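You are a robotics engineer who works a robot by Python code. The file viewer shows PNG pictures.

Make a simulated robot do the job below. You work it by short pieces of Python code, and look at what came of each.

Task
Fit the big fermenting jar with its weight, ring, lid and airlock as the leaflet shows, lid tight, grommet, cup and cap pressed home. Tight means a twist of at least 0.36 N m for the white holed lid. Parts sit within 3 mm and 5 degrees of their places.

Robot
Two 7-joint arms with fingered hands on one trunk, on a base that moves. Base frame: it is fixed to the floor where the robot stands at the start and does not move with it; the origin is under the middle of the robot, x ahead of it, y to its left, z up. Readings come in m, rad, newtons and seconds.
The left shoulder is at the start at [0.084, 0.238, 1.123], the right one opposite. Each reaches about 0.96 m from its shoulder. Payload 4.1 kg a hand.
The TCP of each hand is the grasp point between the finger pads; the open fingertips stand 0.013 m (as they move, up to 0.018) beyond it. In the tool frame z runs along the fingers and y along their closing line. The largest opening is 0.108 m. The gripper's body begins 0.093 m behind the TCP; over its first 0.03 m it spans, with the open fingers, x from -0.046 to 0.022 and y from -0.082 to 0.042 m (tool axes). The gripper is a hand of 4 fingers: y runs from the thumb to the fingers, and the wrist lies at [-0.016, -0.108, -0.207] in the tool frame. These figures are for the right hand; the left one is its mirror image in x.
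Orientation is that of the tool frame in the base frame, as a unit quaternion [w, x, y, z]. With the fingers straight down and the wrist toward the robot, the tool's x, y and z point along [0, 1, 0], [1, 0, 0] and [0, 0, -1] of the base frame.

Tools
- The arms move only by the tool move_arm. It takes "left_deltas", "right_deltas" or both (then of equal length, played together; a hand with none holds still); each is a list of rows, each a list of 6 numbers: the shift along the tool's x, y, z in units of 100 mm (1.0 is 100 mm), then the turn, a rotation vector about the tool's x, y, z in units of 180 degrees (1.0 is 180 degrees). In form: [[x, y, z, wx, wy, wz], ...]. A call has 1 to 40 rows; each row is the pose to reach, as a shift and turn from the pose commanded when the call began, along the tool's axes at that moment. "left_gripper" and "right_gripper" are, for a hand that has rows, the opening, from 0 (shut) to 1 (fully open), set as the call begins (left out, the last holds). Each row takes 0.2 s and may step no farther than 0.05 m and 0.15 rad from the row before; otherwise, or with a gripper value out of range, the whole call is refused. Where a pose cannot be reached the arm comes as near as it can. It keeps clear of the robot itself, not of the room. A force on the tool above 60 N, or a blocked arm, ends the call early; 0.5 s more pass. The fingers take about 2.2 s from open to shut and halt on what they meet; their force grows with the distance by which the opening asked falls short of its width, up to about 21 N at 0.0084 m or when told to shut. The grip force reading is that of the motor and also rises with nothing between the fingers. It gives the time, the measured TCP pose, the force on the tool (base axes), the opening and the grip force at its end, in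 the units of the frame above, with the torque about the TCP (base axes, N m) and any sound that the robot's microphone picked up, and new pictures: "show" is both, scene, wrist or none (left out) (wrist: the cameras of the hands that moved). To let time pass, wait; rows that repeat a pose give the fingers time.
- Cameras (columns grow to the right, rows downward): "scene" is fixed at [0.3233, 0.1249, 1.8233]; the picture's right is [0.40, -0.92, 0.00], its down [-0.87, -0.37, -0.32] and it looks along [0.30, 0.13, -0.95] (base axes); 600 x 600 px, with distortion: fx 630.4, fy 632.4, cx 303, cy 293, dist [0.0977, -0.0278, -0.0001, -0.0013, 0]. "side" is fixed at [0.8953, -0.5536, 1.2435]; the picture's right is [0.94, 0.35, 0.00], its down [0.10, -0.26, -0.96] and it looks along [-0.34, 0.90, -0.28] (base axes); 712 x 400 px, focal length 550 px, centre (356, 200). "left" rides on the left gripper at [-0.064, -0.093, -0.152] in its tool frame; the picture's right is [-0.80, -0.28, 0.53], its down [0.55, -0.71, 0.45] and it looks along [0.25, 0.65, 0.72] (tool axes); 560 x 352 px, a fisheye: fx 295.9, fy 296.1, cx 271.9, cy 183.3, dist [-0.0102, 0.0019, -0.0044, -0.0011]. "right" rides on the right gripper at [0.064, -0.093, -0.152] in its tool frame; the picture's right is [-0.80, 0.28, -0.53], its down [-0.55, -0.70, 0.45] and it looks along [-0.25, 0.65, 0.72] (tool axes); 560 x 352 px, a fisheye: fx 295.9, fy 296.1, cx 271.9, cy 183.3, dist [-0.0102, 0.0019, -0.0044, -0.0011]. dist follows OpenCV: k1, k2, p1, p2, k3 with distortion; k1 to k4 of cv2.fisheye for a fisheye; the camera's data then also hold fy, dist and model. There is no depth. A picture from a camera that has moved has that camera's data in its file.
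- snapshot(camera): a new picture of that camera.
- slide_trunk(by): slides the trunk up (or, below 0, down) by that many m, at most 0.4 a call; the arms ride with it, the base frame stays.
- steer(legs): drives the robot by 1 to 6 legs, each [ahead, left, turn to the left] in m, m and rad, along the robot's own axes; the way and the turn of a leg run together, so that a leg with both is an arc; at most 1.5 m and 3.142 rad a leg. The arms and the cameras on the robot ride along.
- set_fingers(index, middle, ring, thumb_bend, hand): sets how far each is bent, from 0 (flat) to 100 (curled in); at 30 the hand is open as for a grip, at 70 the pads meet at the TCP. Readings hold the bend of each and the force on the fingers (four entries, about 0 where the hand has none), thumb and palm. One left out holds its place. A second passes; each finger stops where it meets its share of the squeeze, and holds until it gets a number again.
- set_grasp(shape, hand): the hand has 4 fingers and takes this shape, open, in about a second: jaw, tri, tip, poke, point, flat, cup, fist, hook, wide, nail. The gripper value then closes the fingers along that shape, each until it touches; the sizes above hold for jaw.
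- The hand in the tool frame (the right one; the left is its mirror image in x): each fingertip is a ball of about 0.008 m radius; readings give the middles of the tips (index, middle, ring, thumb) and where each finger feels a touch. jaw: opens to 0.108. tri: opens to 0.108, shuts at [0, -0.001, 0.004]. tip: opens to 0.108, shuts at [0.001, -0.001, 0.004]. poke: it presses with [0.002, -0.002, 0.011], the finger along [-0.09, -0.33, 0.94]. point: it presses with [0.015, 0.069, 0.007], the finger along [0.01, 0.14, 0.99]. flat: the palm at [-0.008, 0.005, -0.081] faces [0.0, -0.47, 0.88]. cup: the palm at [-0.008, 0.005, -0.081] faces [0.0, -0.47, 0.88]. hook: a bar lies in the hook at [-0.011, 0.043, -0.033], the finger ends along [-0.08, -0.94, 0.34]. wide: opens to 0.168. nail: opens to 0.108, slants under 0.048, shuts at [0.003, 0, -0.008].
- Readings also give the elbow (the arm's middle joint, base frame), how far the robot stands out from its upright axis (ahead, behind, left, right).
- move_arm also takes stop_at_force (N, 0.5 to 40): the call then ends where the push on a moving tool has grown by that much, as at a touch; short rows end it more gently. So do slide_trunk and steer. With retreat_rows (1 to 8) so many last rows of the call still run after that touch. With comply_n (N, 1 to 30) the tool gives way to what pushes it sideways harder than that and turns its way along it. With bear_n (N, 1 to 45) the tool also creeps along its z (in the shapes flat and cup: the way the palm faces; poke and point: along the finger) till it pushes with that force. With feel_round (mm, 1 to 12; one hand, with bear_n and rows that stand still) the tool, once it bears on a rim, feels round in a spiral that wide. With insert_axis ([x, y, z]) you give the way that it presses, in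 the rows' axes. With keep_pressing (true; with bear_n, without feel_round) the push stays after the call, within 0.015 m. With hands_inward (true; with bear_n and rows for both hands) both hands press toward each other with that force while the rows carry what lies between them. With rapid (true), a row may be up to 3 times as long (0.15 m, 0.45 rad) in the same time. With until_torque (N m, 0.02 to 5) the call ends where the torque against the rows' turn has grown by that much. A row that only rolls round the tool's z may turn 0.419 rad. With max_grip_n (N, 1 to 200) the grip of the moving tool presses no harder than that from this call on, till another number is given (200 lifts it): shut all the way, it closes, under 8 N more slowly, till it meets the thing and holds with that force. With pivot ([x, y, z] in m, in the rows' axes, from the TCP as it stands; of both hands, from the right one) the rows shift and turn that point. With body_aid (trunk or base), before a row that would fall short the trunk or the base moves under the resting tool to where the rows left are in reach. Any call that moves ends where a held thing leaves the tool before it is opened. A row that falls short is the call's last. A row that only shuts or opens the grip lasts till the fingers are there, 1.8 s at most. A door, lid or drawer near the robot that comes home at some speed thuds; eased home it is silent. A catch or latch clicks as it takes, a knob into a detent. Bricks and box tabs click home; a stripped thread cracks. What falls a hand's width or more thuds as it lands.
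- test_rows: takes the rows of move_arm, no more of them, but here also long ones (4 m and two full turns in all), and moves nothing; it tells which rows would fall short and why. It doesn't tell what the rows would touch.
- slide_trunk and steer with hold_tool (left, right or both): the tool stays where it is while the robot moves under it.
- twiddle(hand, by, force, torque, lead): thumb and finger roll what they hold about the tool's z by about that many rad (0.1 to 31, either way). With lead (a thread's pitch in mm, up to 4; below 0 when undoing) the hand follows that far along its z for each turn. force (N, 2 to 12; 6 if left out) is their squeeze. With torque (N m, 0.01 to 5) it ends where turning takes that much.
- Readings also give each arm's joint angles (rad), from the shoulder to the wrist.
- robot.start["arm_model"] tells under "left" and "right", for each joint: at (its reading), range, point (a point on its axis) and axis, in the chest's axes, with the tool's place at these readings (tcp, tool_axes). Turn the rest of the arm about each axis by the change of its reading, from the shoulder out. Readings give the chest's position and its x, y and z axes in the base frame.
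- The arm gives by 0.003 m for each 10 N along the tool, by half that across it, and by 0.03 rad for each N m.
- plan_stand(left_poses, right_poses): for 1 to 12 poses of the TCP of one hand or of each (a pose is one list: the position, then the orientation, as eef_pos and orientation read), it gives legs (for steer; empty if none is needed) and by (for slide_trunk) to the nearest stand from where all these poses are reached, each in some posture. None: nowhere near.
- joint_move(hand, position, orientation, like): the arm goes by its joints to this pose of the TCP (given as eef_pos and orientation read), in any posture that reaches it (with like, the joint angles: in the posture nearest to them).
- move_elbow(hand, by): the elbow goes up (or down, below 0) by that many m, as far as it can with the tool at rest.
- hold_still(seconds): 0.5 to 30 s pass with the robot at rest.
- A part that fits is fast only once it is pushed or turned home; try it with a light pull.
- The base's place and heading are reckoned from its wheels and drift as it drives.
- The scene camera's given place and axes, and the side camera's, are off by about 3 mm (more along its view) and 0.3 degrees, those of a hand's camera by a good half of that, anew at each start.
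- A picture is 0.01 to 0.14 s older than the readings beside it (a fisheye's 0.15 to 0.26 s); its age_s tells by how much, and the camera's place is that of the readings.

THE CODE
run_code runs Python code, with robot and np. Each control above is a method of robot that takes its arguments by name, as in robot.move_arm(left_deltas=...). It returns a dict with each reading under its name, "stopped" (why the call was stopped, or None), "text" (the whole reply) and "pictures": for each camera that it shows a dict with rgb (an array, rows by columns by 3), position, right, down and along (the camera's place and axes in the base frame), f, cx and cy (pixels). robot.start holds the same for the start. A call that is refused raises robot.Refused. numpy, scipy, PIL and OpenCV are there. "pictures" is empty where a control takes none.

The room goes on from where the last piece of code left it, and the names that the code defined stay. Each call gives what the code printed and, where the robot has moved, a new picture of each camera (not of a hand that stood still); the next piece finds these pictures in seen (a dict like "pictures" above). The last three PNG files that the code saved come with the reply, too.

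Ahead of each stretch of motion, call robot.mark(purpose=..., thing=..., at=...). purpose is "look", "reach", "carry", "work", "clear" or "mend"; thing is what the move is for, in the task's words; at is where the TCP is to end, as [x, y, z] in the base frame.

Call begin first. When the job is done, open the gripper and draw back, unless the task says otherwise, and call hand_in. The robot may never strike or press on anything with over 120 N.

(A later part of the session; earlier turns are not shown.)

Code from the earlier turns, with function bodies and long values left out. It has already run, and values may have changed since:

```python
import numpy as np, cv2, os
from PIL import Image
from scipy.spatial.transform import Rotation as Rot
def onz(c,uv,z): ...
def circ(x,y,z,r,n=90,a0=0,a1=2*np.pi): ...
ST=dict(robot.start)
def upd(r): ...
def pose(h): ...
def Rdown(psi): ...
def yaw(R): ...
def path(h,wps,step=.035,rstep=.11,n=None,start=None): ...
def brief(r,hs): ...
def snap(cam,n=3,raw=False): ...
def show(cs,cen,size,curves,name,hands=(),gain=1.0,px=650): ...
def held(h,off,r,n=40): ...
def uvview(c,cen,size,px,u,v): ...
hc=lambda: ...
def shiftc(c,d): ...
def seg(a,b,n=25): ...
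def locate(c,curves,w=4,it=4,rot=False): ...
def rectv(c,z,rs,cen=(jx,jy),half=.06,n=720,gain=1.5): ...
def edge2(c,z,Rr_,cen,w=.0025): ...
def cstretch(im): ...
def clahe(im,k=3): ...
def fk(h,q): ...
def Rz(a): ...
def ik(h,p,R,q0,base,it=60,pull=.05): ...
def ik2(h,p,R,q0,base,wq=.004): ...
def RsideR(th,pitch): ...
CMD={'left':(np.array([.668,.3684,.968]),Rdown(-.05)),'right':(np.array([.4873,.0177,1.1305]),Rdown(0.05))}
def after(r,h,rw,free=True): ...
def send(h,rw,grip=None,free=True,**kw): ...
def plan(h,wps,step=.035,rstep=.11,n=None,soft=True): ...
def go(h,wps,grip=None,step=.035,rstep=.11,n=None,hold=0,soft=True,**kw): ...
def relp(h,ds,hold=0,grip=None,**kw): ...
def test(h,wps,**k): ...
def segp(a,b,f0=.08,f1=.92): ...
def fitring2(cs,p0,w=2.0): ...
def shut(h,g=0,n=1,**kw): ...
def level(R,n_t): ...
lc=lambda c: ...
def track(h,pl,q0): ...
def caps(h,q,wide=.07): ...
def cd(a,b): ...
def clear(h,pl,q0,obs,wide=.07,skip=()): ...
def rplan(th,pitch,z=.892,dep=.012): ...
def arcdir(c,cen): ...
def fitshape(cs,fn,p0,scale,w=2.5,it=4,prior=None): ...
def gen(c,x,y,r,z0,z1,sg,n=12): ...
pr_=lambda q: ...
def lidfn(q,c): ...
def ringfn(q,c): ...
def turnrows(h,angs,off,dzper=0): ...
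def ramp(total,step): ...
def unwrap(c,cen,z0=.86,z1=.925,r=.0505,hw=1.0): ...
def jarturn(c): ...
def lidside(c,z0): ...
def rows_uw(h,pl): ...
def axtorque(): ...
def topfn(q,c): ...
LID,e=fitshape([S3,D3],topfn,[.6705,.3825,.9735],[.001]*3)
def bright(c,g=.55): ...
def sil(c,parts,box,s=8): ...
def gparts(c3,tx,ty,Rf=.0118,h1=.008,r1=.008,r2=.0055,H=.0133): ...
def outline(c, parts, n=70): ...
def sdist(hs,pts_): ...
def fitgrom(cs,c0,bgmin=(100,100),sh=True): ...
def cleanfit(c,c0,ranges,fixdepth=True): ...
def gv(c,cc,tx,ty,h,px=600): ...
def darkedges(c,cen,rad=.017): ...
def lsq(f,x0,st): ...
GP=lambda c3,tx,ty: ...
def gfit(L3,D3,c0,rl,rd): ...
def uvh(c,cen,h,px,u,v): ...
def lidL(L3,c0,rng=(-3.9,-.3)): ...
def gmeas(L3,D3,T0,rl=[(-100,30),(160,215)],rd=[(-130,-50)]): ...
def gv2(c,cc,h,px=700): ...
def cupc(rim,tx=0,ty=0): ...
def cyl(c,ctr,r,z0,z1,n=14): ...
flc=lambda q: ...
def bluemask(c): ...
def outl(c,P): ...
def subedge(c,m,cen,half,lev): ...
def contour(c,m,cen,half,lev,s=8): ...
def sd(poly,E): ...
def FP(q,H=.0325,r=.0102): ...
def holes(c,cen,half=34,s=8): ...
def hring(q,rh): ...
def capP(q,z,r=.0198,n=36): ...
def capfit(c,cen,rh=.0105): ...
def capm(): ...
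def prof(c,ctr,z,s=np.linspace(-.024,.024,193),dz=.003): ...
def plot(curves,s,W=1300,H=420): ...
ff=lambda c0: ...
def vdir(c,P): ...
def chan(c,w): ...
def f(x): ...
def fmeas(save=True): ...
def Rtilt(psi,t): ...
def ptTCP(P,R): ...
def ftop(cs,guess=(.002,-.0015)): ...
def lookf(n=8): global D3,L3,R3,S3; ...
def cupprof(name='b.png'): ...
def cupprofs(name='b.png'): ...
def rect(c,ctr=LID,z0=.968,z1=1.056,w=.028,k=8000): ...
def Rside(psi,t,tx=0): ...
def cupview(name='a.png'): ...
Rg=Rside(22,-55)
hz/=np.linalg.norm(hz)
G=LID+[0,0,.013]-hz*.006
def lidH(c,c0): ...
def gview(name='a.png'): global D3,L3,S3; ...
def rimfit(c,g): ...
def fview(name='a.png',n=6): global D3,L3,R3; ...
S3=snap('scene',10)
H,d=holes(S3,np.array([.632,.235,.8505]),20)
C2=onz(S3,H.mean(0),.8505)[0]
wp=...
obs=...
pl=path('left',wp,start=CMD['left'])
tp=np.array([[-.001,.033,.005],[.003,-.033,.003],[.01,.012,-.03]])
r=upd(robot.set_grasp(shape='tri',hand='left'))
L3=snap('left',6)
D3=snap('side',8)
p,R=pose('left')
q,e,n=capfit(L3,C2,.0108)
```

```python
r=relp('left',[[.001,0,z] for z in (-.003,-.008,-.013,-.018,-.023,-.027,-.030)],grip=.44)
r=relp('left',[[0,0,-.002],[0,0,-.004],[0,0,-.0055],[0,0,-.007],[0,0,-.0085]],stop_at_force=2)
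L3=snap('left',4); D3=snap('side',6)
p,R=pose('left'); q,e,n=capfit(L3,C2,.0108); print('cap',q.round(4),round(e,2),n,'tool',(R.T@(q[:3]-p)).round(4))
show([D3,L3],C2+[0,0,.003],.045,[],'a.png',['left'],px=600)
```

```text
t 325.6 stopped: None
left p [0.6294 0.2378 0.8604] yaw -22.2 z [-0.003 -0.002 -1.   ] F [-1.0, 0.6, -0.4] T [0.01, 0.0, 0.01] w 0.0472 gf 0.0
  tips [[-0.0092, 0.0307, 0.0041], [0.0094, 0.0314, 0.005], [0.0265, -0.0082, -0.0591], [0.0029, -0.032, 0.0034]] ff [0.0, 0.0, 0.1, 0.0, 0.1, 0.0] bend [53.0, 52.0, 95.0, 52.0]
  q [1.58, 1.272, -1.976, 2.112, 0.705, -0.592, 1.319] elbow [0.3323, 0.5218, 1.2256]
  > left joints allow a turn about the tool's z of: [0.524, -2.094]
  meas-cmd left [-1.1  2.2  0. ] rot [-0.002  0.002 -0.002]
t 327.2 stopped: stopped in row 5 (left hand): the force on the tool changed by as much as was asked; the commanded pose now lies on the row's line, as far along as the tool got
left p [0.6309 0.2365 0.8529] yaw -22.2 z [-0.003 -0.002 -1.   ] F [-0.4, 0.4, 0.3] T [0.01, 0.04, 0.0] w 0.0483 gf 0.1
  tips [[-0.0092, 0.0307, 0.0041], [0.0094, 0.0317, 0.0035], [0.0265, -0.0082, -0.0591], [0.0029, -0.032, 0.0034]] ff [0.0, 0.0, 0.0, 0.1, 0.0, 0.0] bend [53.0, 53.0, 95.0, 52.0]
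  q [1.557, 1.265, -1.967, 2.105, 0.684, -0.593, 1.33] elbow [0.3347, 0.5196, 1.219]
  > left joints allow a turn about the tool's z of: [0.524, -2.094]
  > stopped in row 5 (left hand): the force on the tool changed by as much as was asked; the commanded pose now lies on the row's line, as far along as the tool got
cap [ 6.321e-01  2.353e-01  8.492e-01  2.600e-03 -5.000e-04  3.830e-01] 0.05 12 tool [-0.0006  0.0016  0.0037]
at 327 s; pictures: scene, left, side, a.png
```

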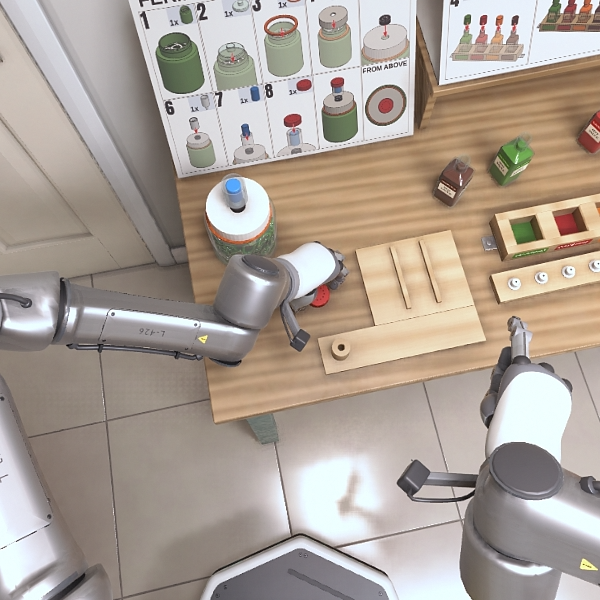

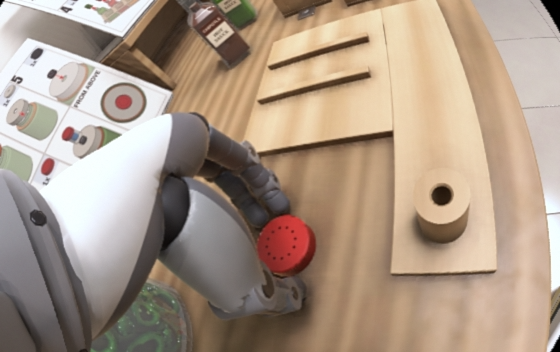

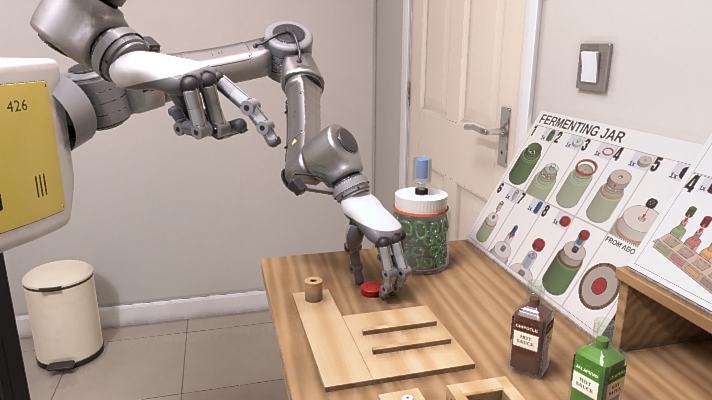

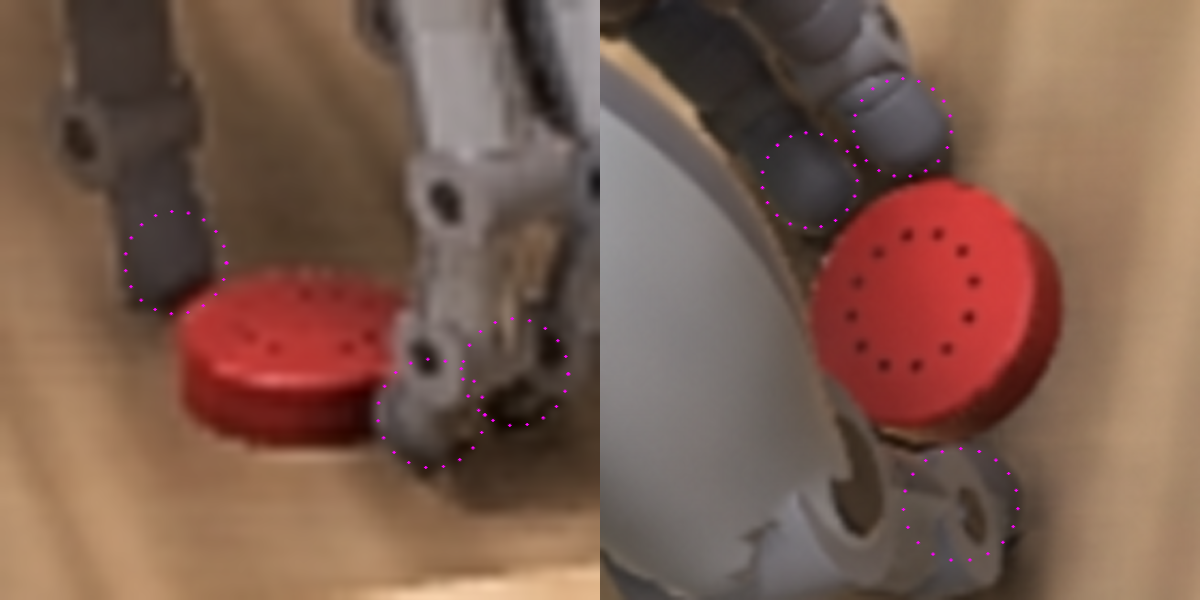

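```python
r=shut('left',None,n=2,bear_n=3)
r=shut('left',0,n=4,bear_n=3,max_grip_n=7)
robot.mark(purpose='carry',thing='red cap',at=[0.6725,0.3835,1.045])
r=relp('left',[[0,0,.004],[0,0,.011],[0,0,.02]])
L3=snap('left',6)
p,R=pose('left'); q,e,n=capfit(L3,p-[0,0,.003],.0108); print('cap',round(e,2),n,'tool',(R.T@(q[:3]-p)).round(4),'tilt',np.degrees(q[3:5]).round(1),'tool z',R[:,2].round(3))
```

```text
t 327.8 stopped: None
left p [0.6308 0.2367 0.8526] yaw -22.2 z [-0.003 -0.002 -1.   ] F [-0.8, 0.2, 2.8] T [-0.05, 0.02, 0.01] w 0.0483 gf 0.1
  tips [[-0.0092, 0.0307, 0.0041], [0.0094, 0.0317, 0.0035], [0.0265, -0.0082, -0.0591], [0.0029, -0.032, 0.0034]] ff [1.5, 0.1, 0.0, 0.0, 1.0, 0.1] bend [53.0, 53.0, 95.0, 52.0]
  q [1.553, 1.265, -1.965, 2.103, 0.681, -0.592, 1.33] elbow [0.3328, 0.5222, 1.2177]
  > left_mean force: [-0.04, -0.14, 0.81]
  > left_touch: [[-0.0146, 0.0319, 0.013], -, -, [-0.0011, -0.0358, 0.0135]]
  > right_mean force: [-0.15, -0.26, -0.04]
  > left joints allow a turn about the tool's z of: [0.524, -2.094]
  meas-cmd left [-0.1  0.2 -0.3] rot [0. 0. 0.]
t 329.1 stopped: None
left p [0.6304 0.2368 0.8527] yaw -22.2 z [-0.001 -0.006 -1.   ] F [-0.7, 0.3, 2.6] T [0.01, 0.04, -0.03] w 0.036 gf 7.1
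  tips [[-0.0095, 0.0239, 0.0048], [0.01, 0.0236, 0.0043], [0.0265, -0.0082, -0.0591], [0.0017, -0.0279, 0.0031]] ff [3.2, 0.7, 0.0, 0.0, 4.8, 0.0] bend [58.0, 59.0, 95.0, 55.0]
  q [1.552, 1.267, -1.963, 2.105, 0.679, -0.593, 1.33] elbow [0.3328, 0.5222, 1.2177]
  > left_mean force: [0.54, 0.2, 3.25]
  > left_touch: [[-0.0091, 0.0201, 0.0069], [0.0057, 0.0173, 0.0034], -, [-0.0004, -0.0255, 0.0074]]
  > right_mean force: [-0.31, 0.1, 0.14]
  > left joints allow a turn about the tool's z of: [0.524, -2.094]
  meas-cmd left [-0.4  0.1  0.1] rot [-0.003 -0.002  0.   ]
t 330.2 stopped: None
left p [0.6281 0.2355 0.8712] yaw -22.2 z [-0.004 -0.005 -1.   ] F [-0.5, -0.8, 0.9] T [-0.01, -0.01, 0.0] w 0.032 gf 7.1
  tips [[-0.0089, 0.0241, 0.0046], [0.01, 0.0236, 0.0043], [0.0279, -0.0058, -0.0701], [0.0024, -0.0271, 0.0017]] ff [4.3, 2.4, 0.1, 0.1, 6.3, 0.0] bend [58.0, 59.0, 100.0, 57.0]
  q [1.6, 1.283, -1.97, 2.126, 0.742, -0.602, 1.297] elbow [0.3255, 0.5223, 1.2296]
  > left_touch: [[-0.0076, 0.0194, 0.0049], [0.0061, 0.0184, 0.0044], -, [0.0007, -0.0199, 0.0029]]
  > left joints allow a turn about the tool's z of: [0.349, -2.094]
  meas-cmd left [-2.3 -1.3 -1.5] rot [ 0.001  0.003 -0.   ]
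cap 0.06 12 tool [-0.0006  0.0022  0.0037] tilt [ 2.  -0.3] tool z [-0.004 -0.005 -1.   ]
at 330 s; pictures: scene, left, side
```

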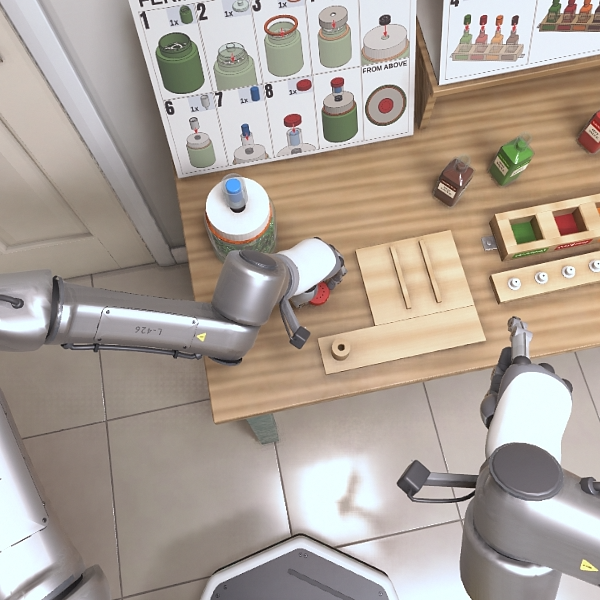

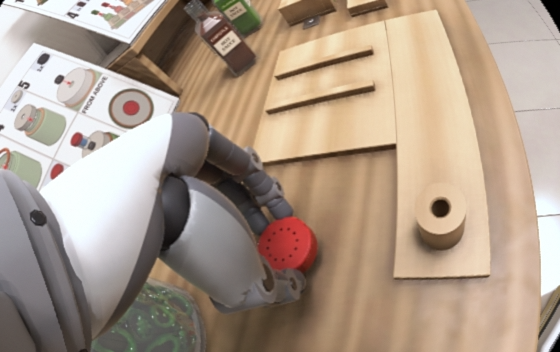

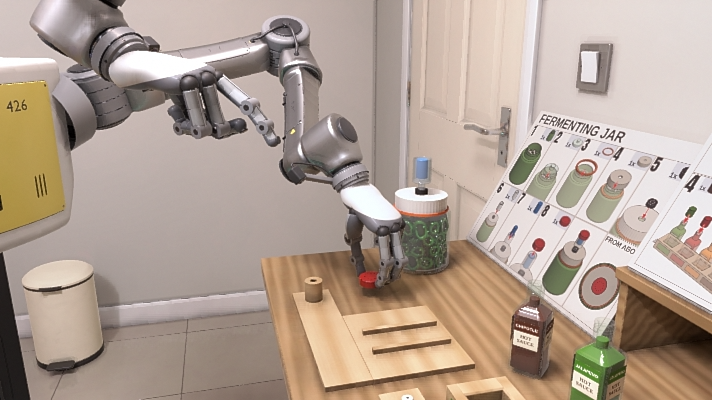

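```python
Rl=Rot.from_rotvec(np.radians([-2.2,.5,0])).as_matrix()@Rdown(-22)
r=go('left',[([.631,.24,.92],Rdown(-22)),([.634,.252,.99],Rl),([.648,.31,1.064],Rl),([.668,.374,1.078],Rl),([.6714,.3845,1.073],Rl),([.6714,.3845,1.0575],Rl)],hold=2,step=.03)
def capm2(name='a.png'):
    global L3,D3,S3
    L3=snap('left',10); D3=snap('side',20); S3=snap('scene',14); p,R=pose('left')
    q,e,n=capfit(L3,p-[0,0,.003],.0108); lL=lidL(L3,LID+[.003,-.001,0])[0][0]
    print('hand: cap-lid',((q[:3]-lL)*1000).round(1),round(e,2),n,'tilt',np.degrees(q[3:5]).round(1),'tool',(R.T@(q[:3]-p)).round(4),'lateral',(((q[:2]-lL[:2])@[.21,-.978])*1000).round(2))
    HS,_=holes(S3,np.array([.671,.384,p[2]-.004]),20); lS,_=fitshape([S3],lambda q,c:[circ(q[0],q[1],LID[2],.0472,60,arcdir(c,LID)+1.2,arcdir(c,LID)+5.1)],LID[:2],[.001]*2)
    cS=onz(S3,HS.mean(0),LID[2]+q[2]-lL[2])[0]; print('scene: cap-lid',((cS[:2]-lS)*1000).round(1),len(HS),'lateral',(((cS[:2]-lS)@[.596,-.803])*1000).round(2))
    zc=LID[2]+q[2]-lL[2]; Y=[]
    for z in (zc-.008,zc-.0105,1.028,1.018):
        s,v,sr=prof(D3,LID,z,dz=.001); Y.append(v[:,1])
    Image.fromarray(plot(Y,s)).save('b.png')
    Image.fromarray(np.hstack([i[:640,:446] for i in (rect(D3,z0=.99,z1=1.072),rect(L3,lL,z0=.99,z1=1.072),rect(S3,z0=.99,z1=1.072))])).save(name)
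    return q,lL
capm2();
```

```text
t 333.9 stopped: None
left p [0.6715 0.3848 1.0572] yaw -22.2 z [-0.005 -0.032 -0.999] F [-0.8, 0.5, -1.1] T [0.0, 0.0, 0.01] w 0.0316 gf 7.7
  tips [[-0.0099, 0.024, 0.0051], [0.01, 0.0236, 0.0043], [0.0272, -0.0038, -0.0709], [0.0024, -0.0271, 0.0017]] ff [3.6, 2.1, 0.0, 0.0, 5.8, 0.0] bend [58.0, 59.0, 100.0, 57.0]
  q [1.991, 1.497, -1.96, 1.829, 1.833, -0.724, 0.267] elbow [0.2462, 0.5441, 1.309]
  > left_mean force: [0.16, 0.03, 0.04]
  > left_touch: [[-0.0076, 0.0188, 0.0053], [0.0054, 0.0175, 0.0039], -, [-0.0003, -0.0205, 0.0032]]
  > right_mean force: [-0.23, -0.14, 0.1]
  > left joints allow a turn about the tool's z of: [1.745, -3.316]
  meas-cmd left [ 0.1  0.3 -0.3] rot [ 0.006 -0.004 -0.003]
hand: cap-lid [-1.   0.8 79.6] 0.07 12 tilt [ 1.1 -0.2] tool [-0.0011  0.001   0.005 ] lateral -0.96
scene: cap-lid [-0.8  0.4] 12 lateral -0.81
at 334 s; pictures: scene, left, side, b.png, a.png
```

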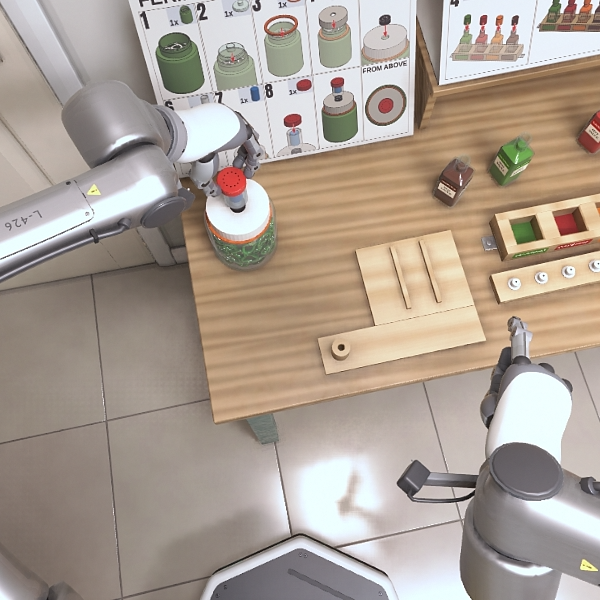

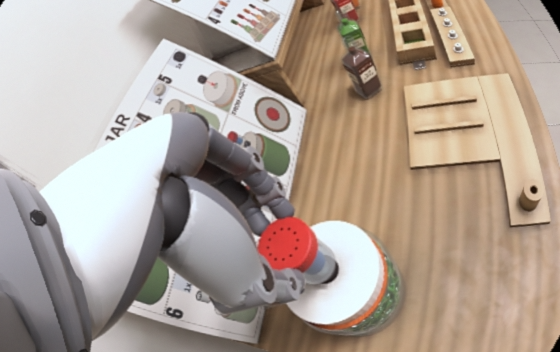

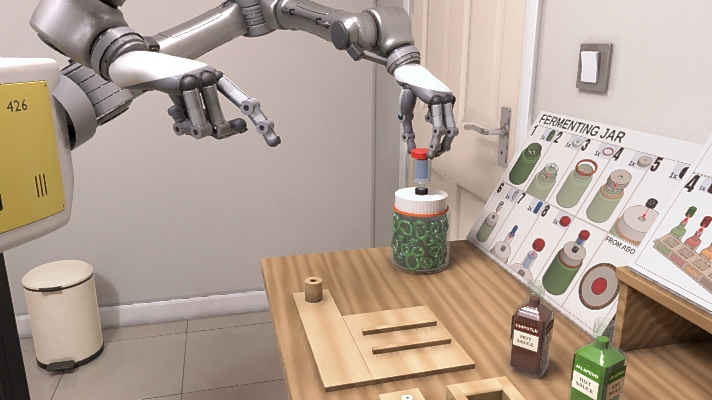

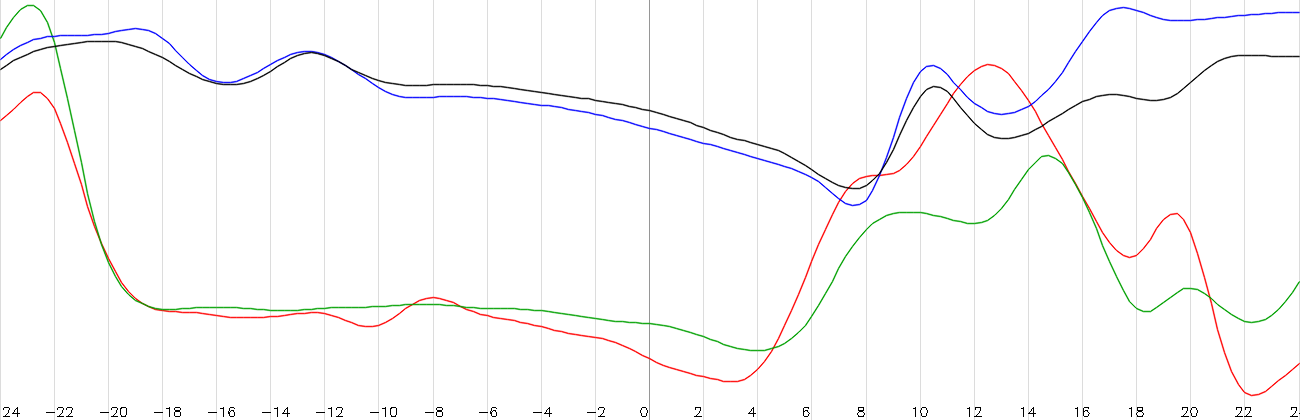

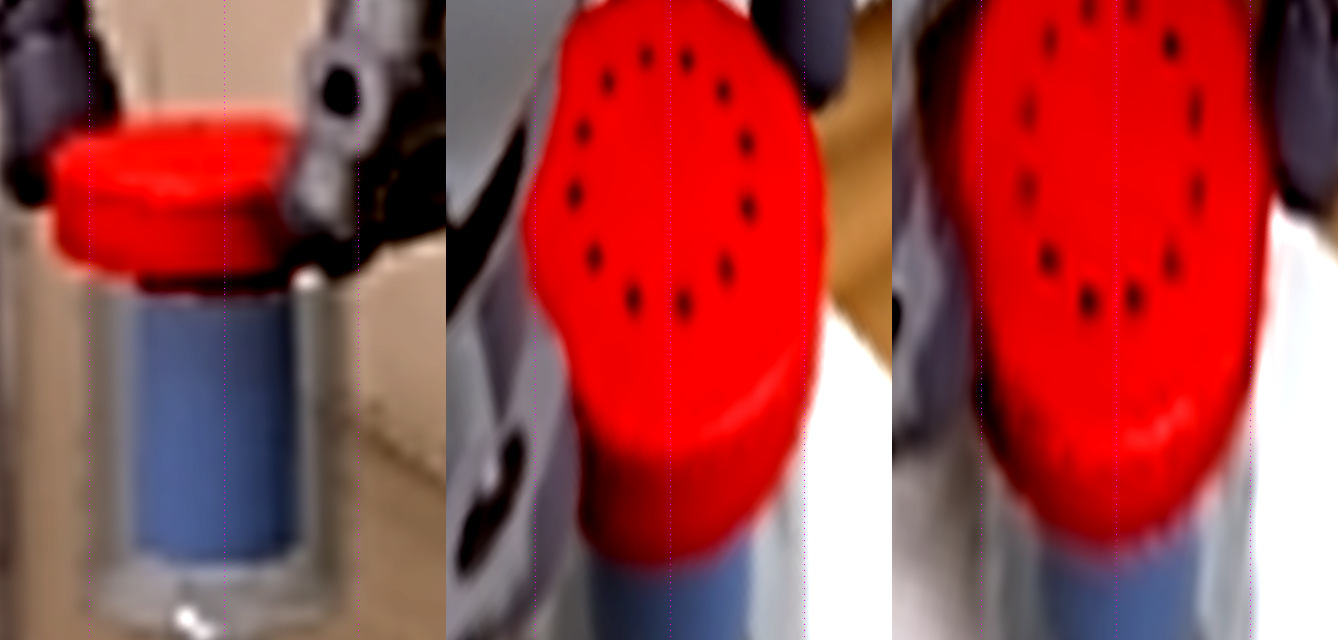

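```python
dx,dy=.0011,-.0006
r=relp('left',[[dx,dy,-.0012],[dx,dy,-.0025]],hold=2)
capm2();
```

```text
t 335.2 stopped: None
left p [0.6718 0.384  1.0542] yaw -22.2 z [-0.005 -0.032 -0.999] F [-0.6, -0.7, 0.6] T [-0.01, -0.01, 0.02] w 0.0325 gf 7.3
  tips [[-0.0101, 0.0228, 0.0041], [0.01, 0.0236, 0.0043], [0.0272, -0.0038, -0.0709], [0.0024, -0.0271, 0.0017]] ff [3.9, 2.1, 0.0, 0.0, 6.0, 0.0] bend [58.0, 59.0, 100.0, 57.0]
  q [1.988, 1.494, -1.96, 1.829, 1.829, -0.721, 0.271] elbow [0.2492, 0.5411, 1.3118]
  > left_mean force: [0.08, 0.04, 0.12]
  > left_touch: [[-0.0083, 0.0193, 0.0055], [0.0061, 0.0182, 0.0041], -, [0.0001, -0.0199, 0.0035]]
  > right_mean force: [-0.35, -0.16, -0.33]
  > left joints allow a turn about the tool's z of: [1.745, -3.316]
  meas-cmd left [-0.7  0.  -0.7] rot [ 0.005 -0.003 -0.002]
hand: cap-lid [ 0.3 -0.4 78.3] 0.07 12 tilt [-1.1 -0.1] tool [0.0006 0.0021 0.0034] lateral 0.47
scene: cap-lid [ 0.4 -0.7] 12 lateral 0.76
at 335 s; pictures: scene, side, b.png, a.png
```

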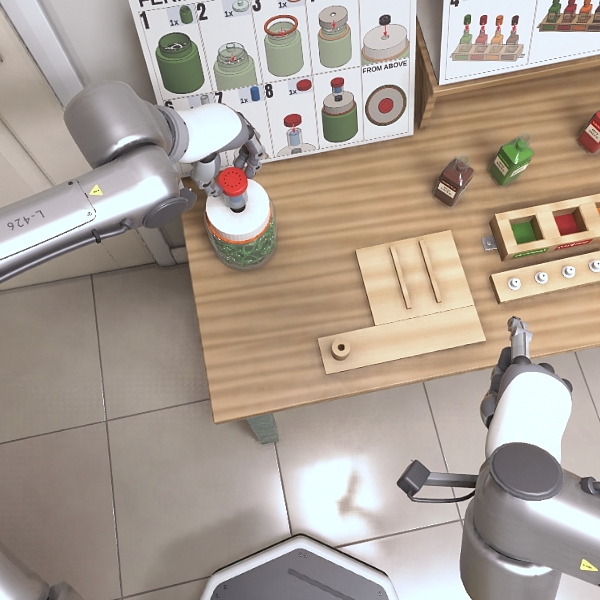

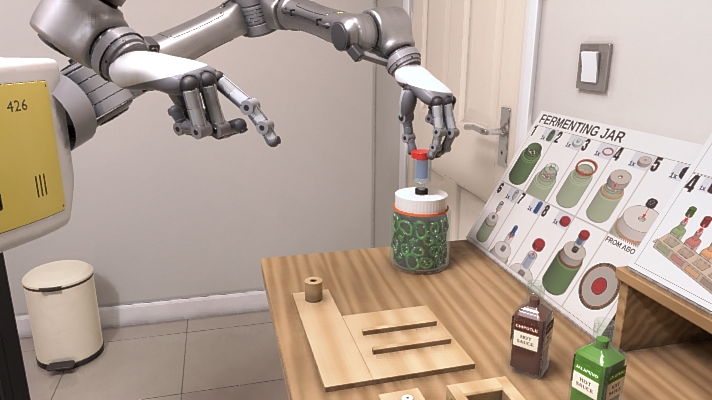

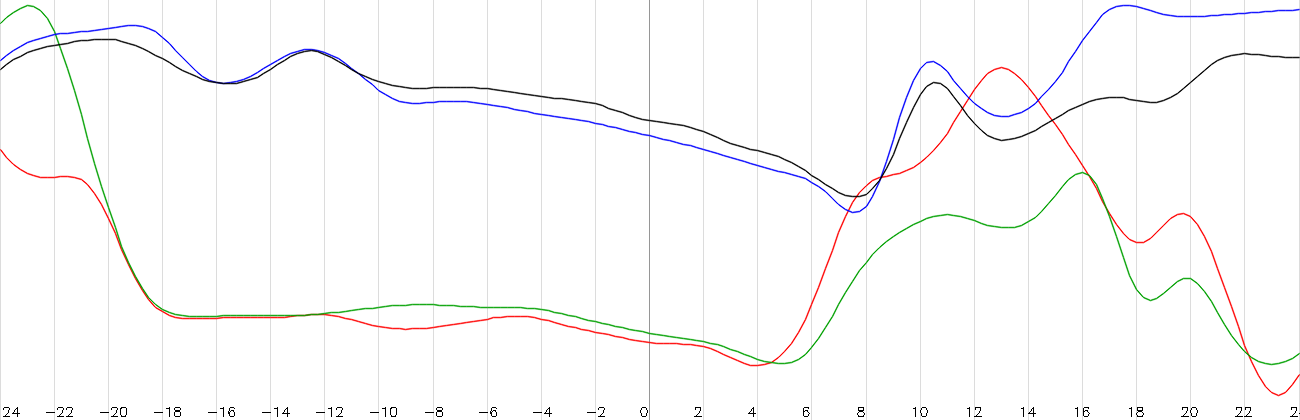

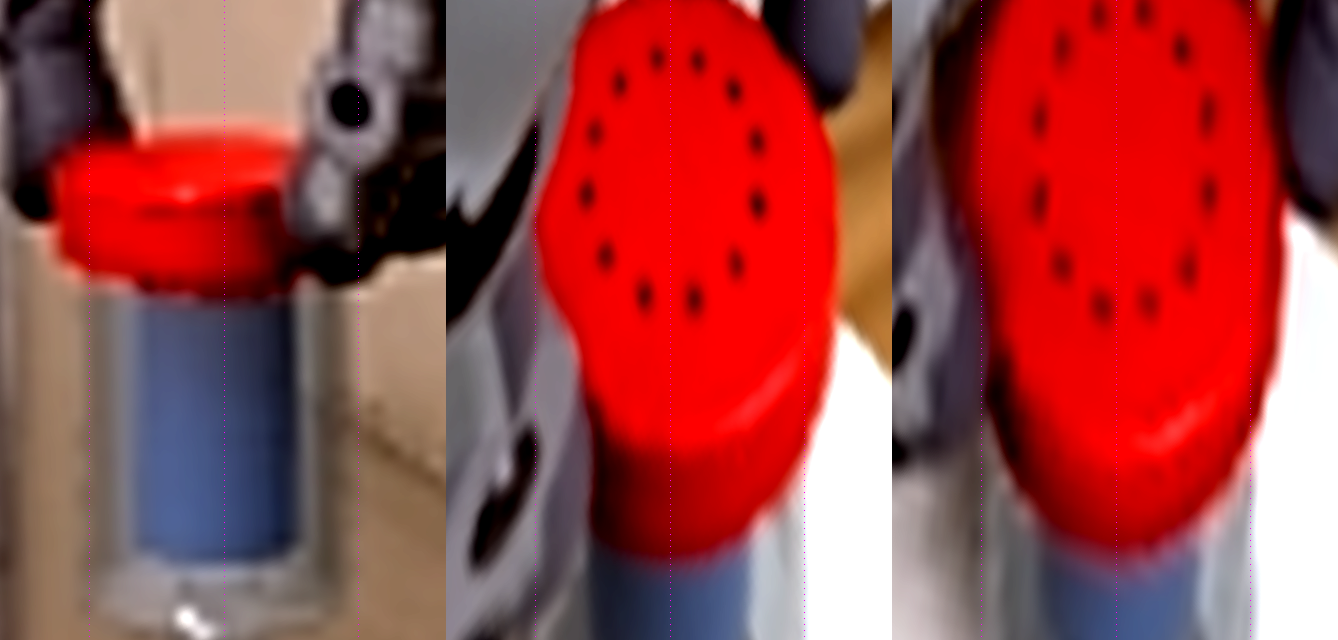

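```python
dx,dy=-.0001,.0005
r=relp('left',[[dx,dy,z] for z in (-.0006,-.0014,-.0022,-.003,-.0038,-.0046,-.0055,-.0065)],hold=2,stop_at_force=1.6)
capm2();
```

```text
t 337.7 stopped: None
left p [0.6731 0.3839 1.0484] yaw -22.2 z [-0.005 -0.032 -0.999] F [-0.5, -0.2, 0.8] T [0.0, -0.01, 0.01] w 0.0325 gf 7.3
  tips [[-0.0101, 0.0228, 0.0041], [0.01, 0.0236, 0.0043], [0.0272, -0.0038, -0.0709], [0.0024, -0.0271, 0.0017]] ff [3.8, 2.4, 0.0, 0.0, 6.3, 0.0] bend [58.0, 59.0, 100.0, 57.0]
  q [1.977, 1.492, -1.963, 1.836, 1.815, -0.707, 0.281] elbow [0.2515, 0.5426, 1.3092]
  > left_mean force: [-0.08, 0.68, 0.09]
  > left_touch: [[-0.0084, 0.0185, 0.0051], [0.007, 0.0183, 0.0043], -, [0.0, -0.0202, 0.0027]]
  > right_mean force: [-0.2, -0.15, -0.15]
  > left joints allow a turn about the tool's z of: [1.92, -3.316]
  meas-cmd left [ 0.9 -0.6  0.2] rot [ 0.003 -0.002 -0.002]
hand: cap-lid [-0.2 -0.9 72. ] 0.05 12 tilt [ 0.7 -0.7] tool [-0.002   0.0008  0.0036] lateral 0.84
scene: cap-lid [ 0.1 -1.1] 12 lateral 0.9
at 338 s; pictures: scene, left, side, b.png, a.png
```

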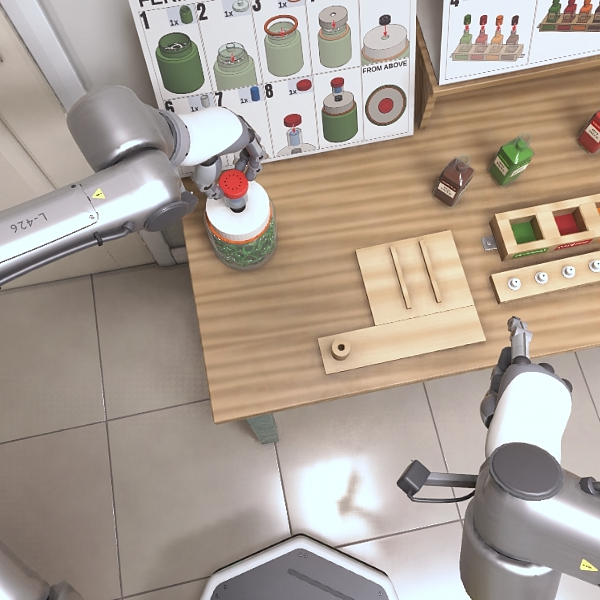

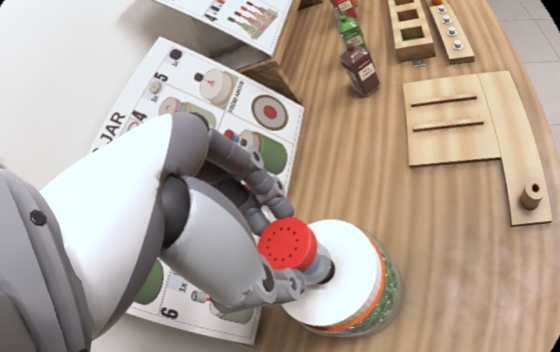

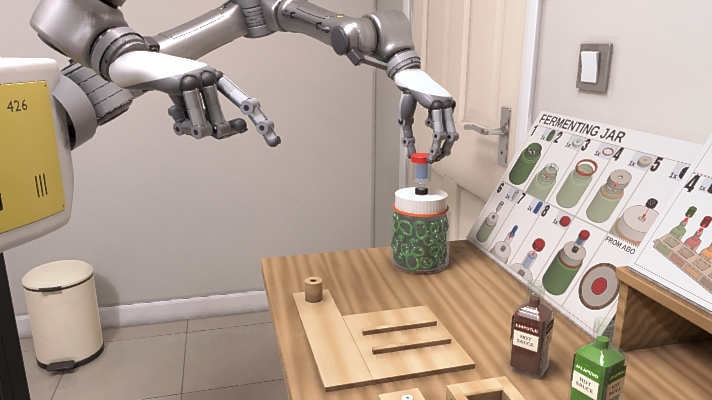

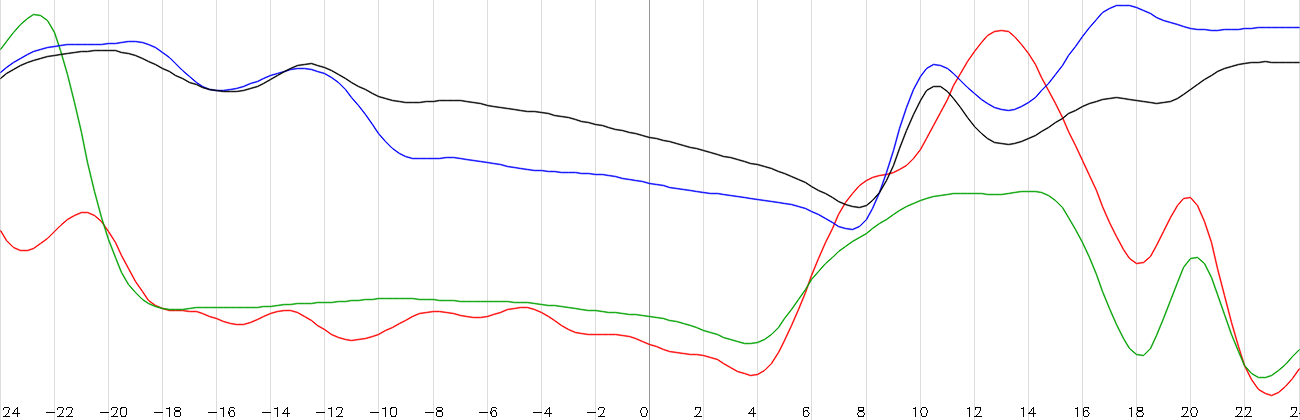

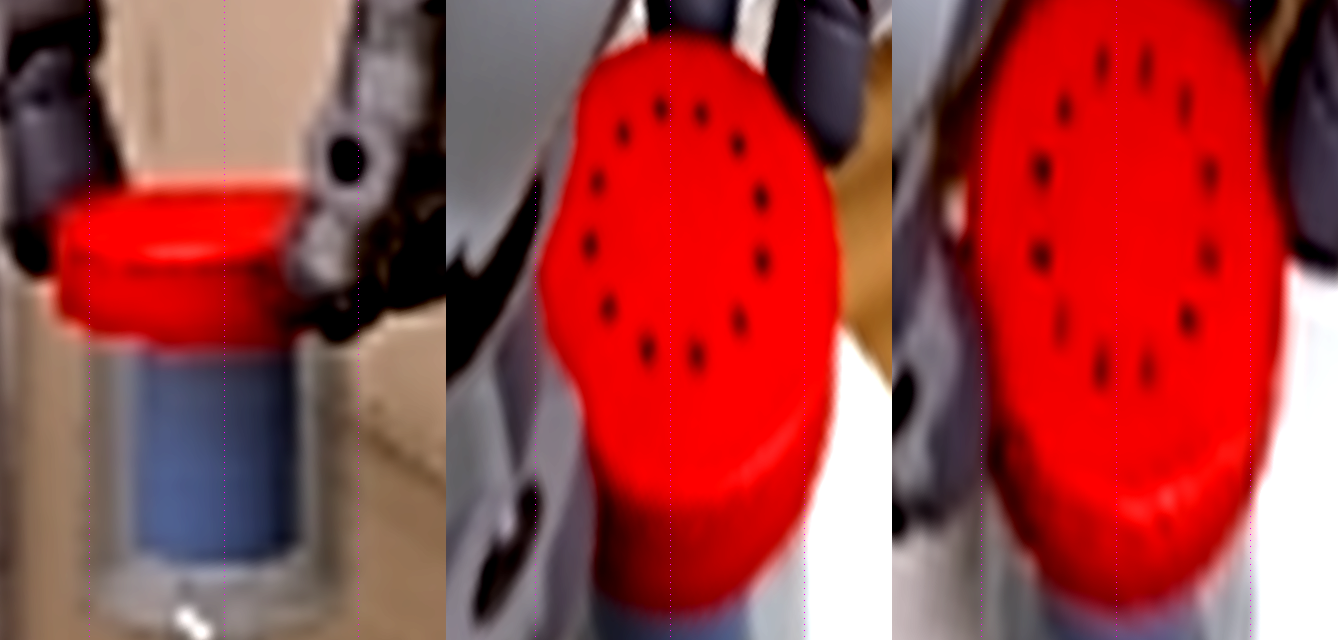

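```python
import inspect
q,lL=capm2()
```

```text
hand: cap-lid [-0.3 -0.9 72.2] 0.04 12 tilt [ 0.9 -0.5] tool [-0.0021  0.0006  0.0032] lateral 0.83
scene: cap-lid [-0.1 -1.2] 12 lateral 0.91
at 338 s; pictures: b.png, a.png
```

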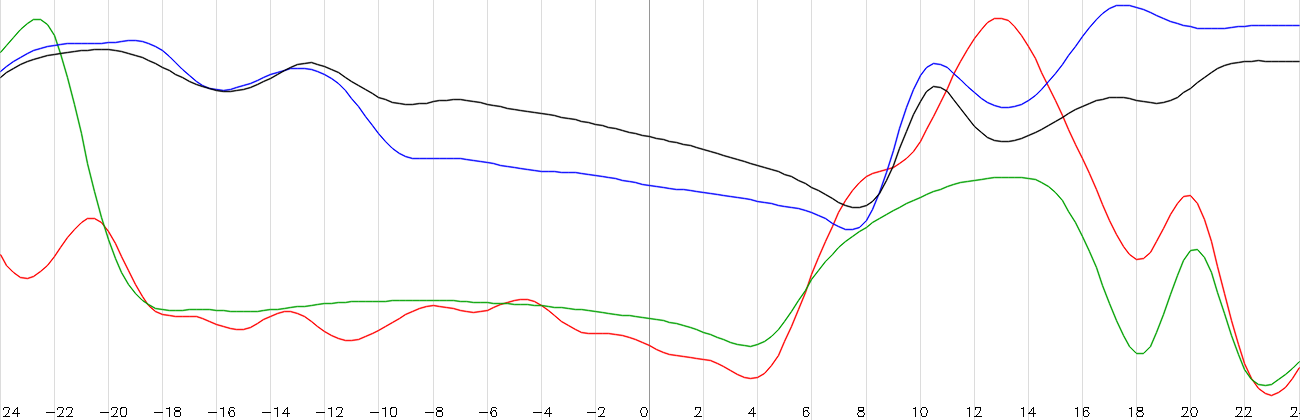

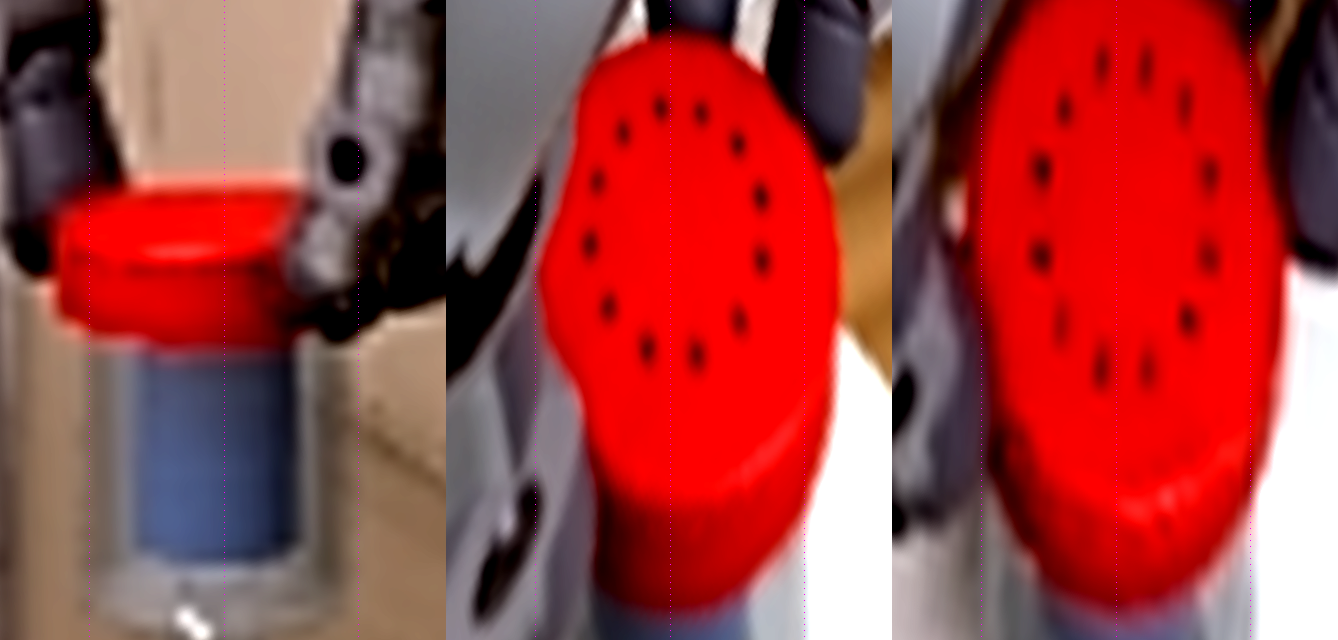

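```python
robot.mark(purpose='work',thing='red cap',at=[0.6731,0.3845,1.042])
ds=[[0,min(.0006,.0002*(i+1)),-.0006*(i+1)] for i in range(7)]
r=relp('left',ds,hold=3,stop_at_force=5)
q,lL=capm2()
```

```text
t 340.2 stopped: None
left p [0.6726 0.3845 1.0466] yaw -22.0 z [-0.008 -0.032 -0.999] F [-0.4, 1.2, 3.2] T [0.01, 0.04, 0.01] w 0.0322 gf 7.5
  tips [[-0.0101, 0.0236, 0.0056], [0.01, 0.0236, 0.0043], [0.0272, -0.0038, -0.0709], [0.0024, -0.0271, 0.0017]] ff [3.7, 2.4, 0.0, 0.0, 6.4, 0.1] bend [58.0, 59.0, 100.0, 57.0]
  q [1.97, 1.492, -1.963, 1.838, 1.812, -0.7, 0.281] elbow [0.2488, 0.5452, 1.3057]
  > left_mean force: [-0.26, 0.01, 2.56]
  > left_touch: [[-0.0085, 0.0196, 0.0042], [0.0063, 0.0181, 0.0043], -, [0.0009, -0.02, 0.0029]]
  > right_mean force: [0.16, 0.12, -0.08]
  > left joints allow a turn about the tool's z of: [1.92, -3.316]
  meas-cmd left [ 0.1 -0.4  2.5] rot [0.003 0.001 0.001]
hand: cap-lid [-0.3 -0.  69.6] 0.05 12 tilt [-0.4 -0.1] tool [-0.002   0.0012  0.0044] lateral -0.04
scene: cap-lid [ 0.  -0.4] 12 lateral 0.34
at 340 s; pictures: scene, left, side, b.png, a.png
```

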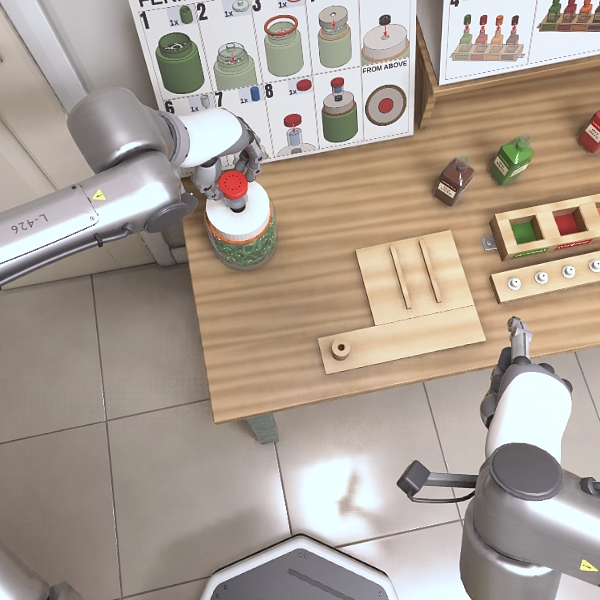

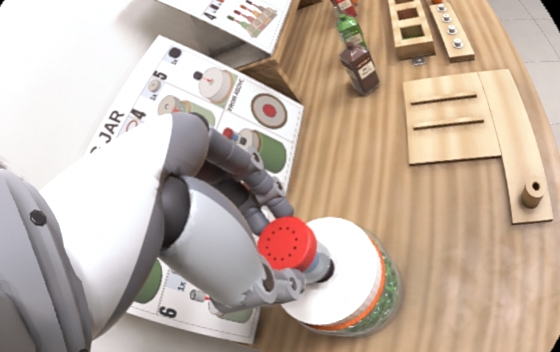

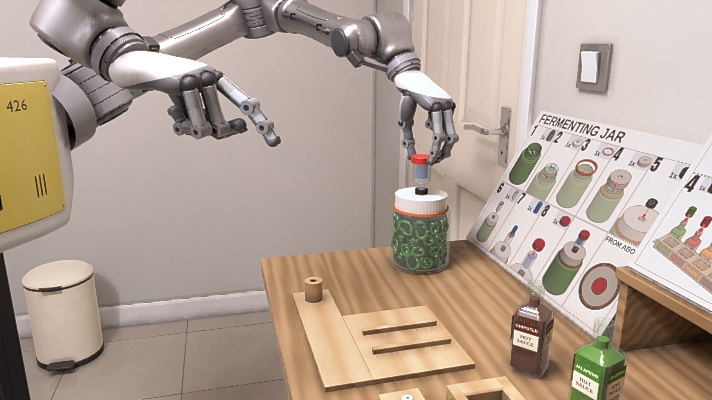

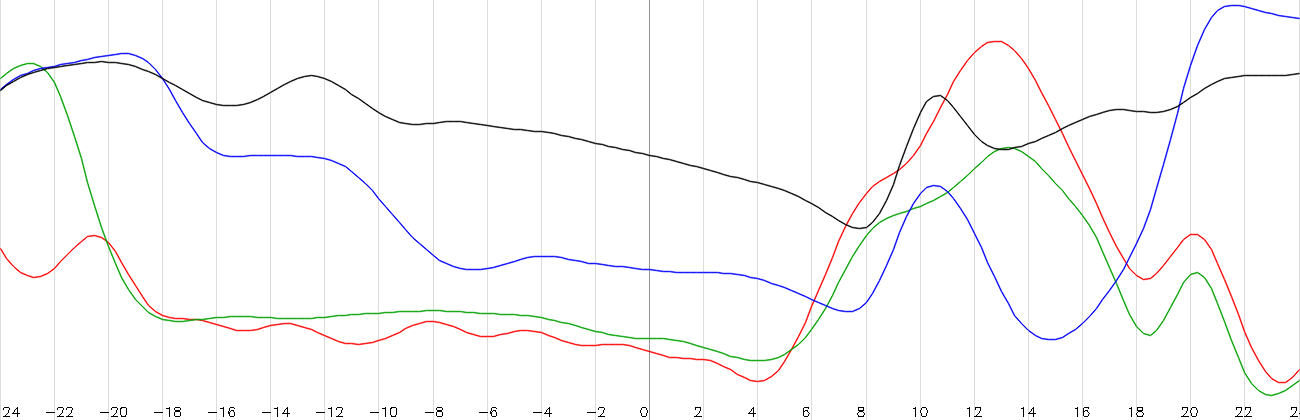

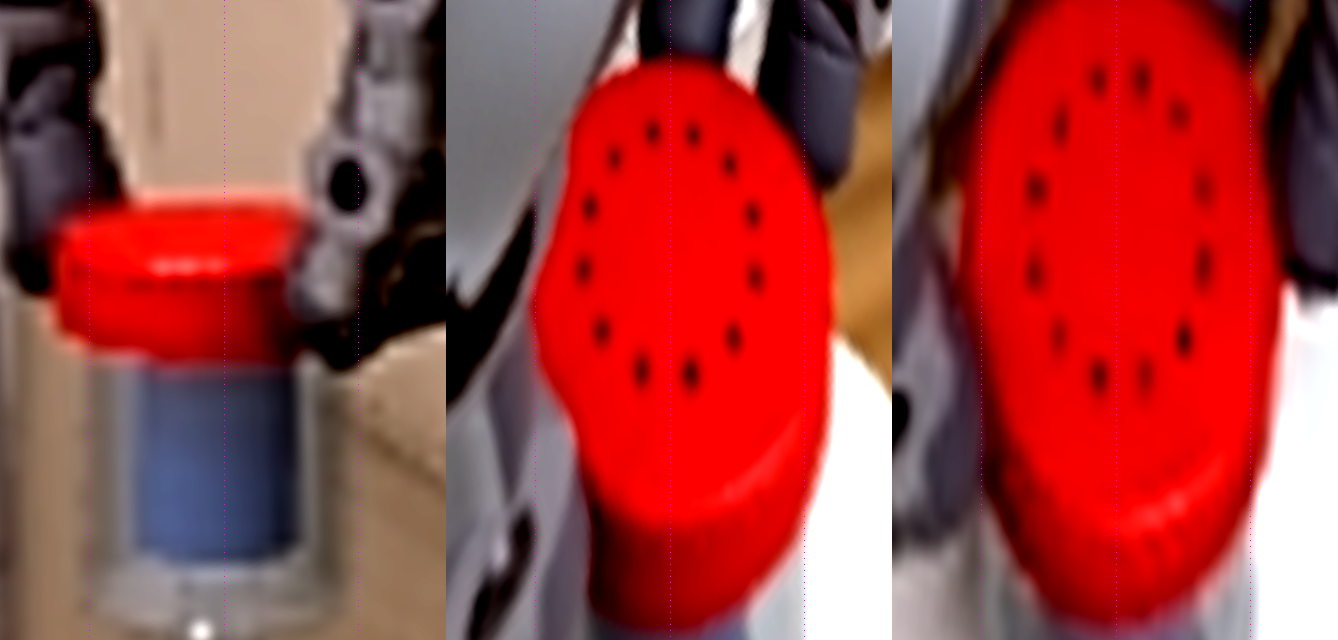

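```python
ds=[[0,0,-.0006*(i+1)] for i in range(6)]
r=relp('left',ds,hold=3)
q,lL=capm2()
```

```text
t 342.5 stopped: None
left p [0.6711 0.3845 1.0449] yaw -22.2 z [-0.002 -0.033 -0.999] F [0.7, 0.4, 5.8] T [0.01, -0.02, 0.01] w 0.0323 gf 6.8
  tips [[-0.0101, 0.0236, 0.0056], [0.01, 0.0236, 0.0043], [0.0272, -0.0038, -0.0709], [0.0024, -0.0271, 0.0017]] ff [4.4, 2.7, 0.1, 0.1, 6.3, 0.0] bend [58.0, 59.0, 100.0, 57.0]
  q [1.967, 1.496, -1.965, 1.843, 1.805, -0.695, 0.284] elbow [0.2478, 0.5445, 1.3055]
  > left_mean force: [1.21, 0.77, 5.94]
  > left_touch: [[-0.0078, 0.0188, 0.0042], [0.0072, 0.0185, 0.0024], -, [0.0016, -0.0189, 0.0025]]
  > right_mean force: [0.15, -0.1, 0.1]
  > left joints allow a turn about the tool's z of: [1.92, -3.316]
  meas-cmd left [-1.4 -0.3  3.8] rot [ 0.001 -0.005 -0.002]
hand: cap-lid [-0.1 -0.2 68.9] 0.06 12 tilt [-0.1 -0.5] tool [-0.0012  0.0022  0.0033] lateral 0.18
scene: cap-lid [-0.  -0.4] 12 lateral 0.25
at 343 s; pictures: scene, side, b.png, a.png
```

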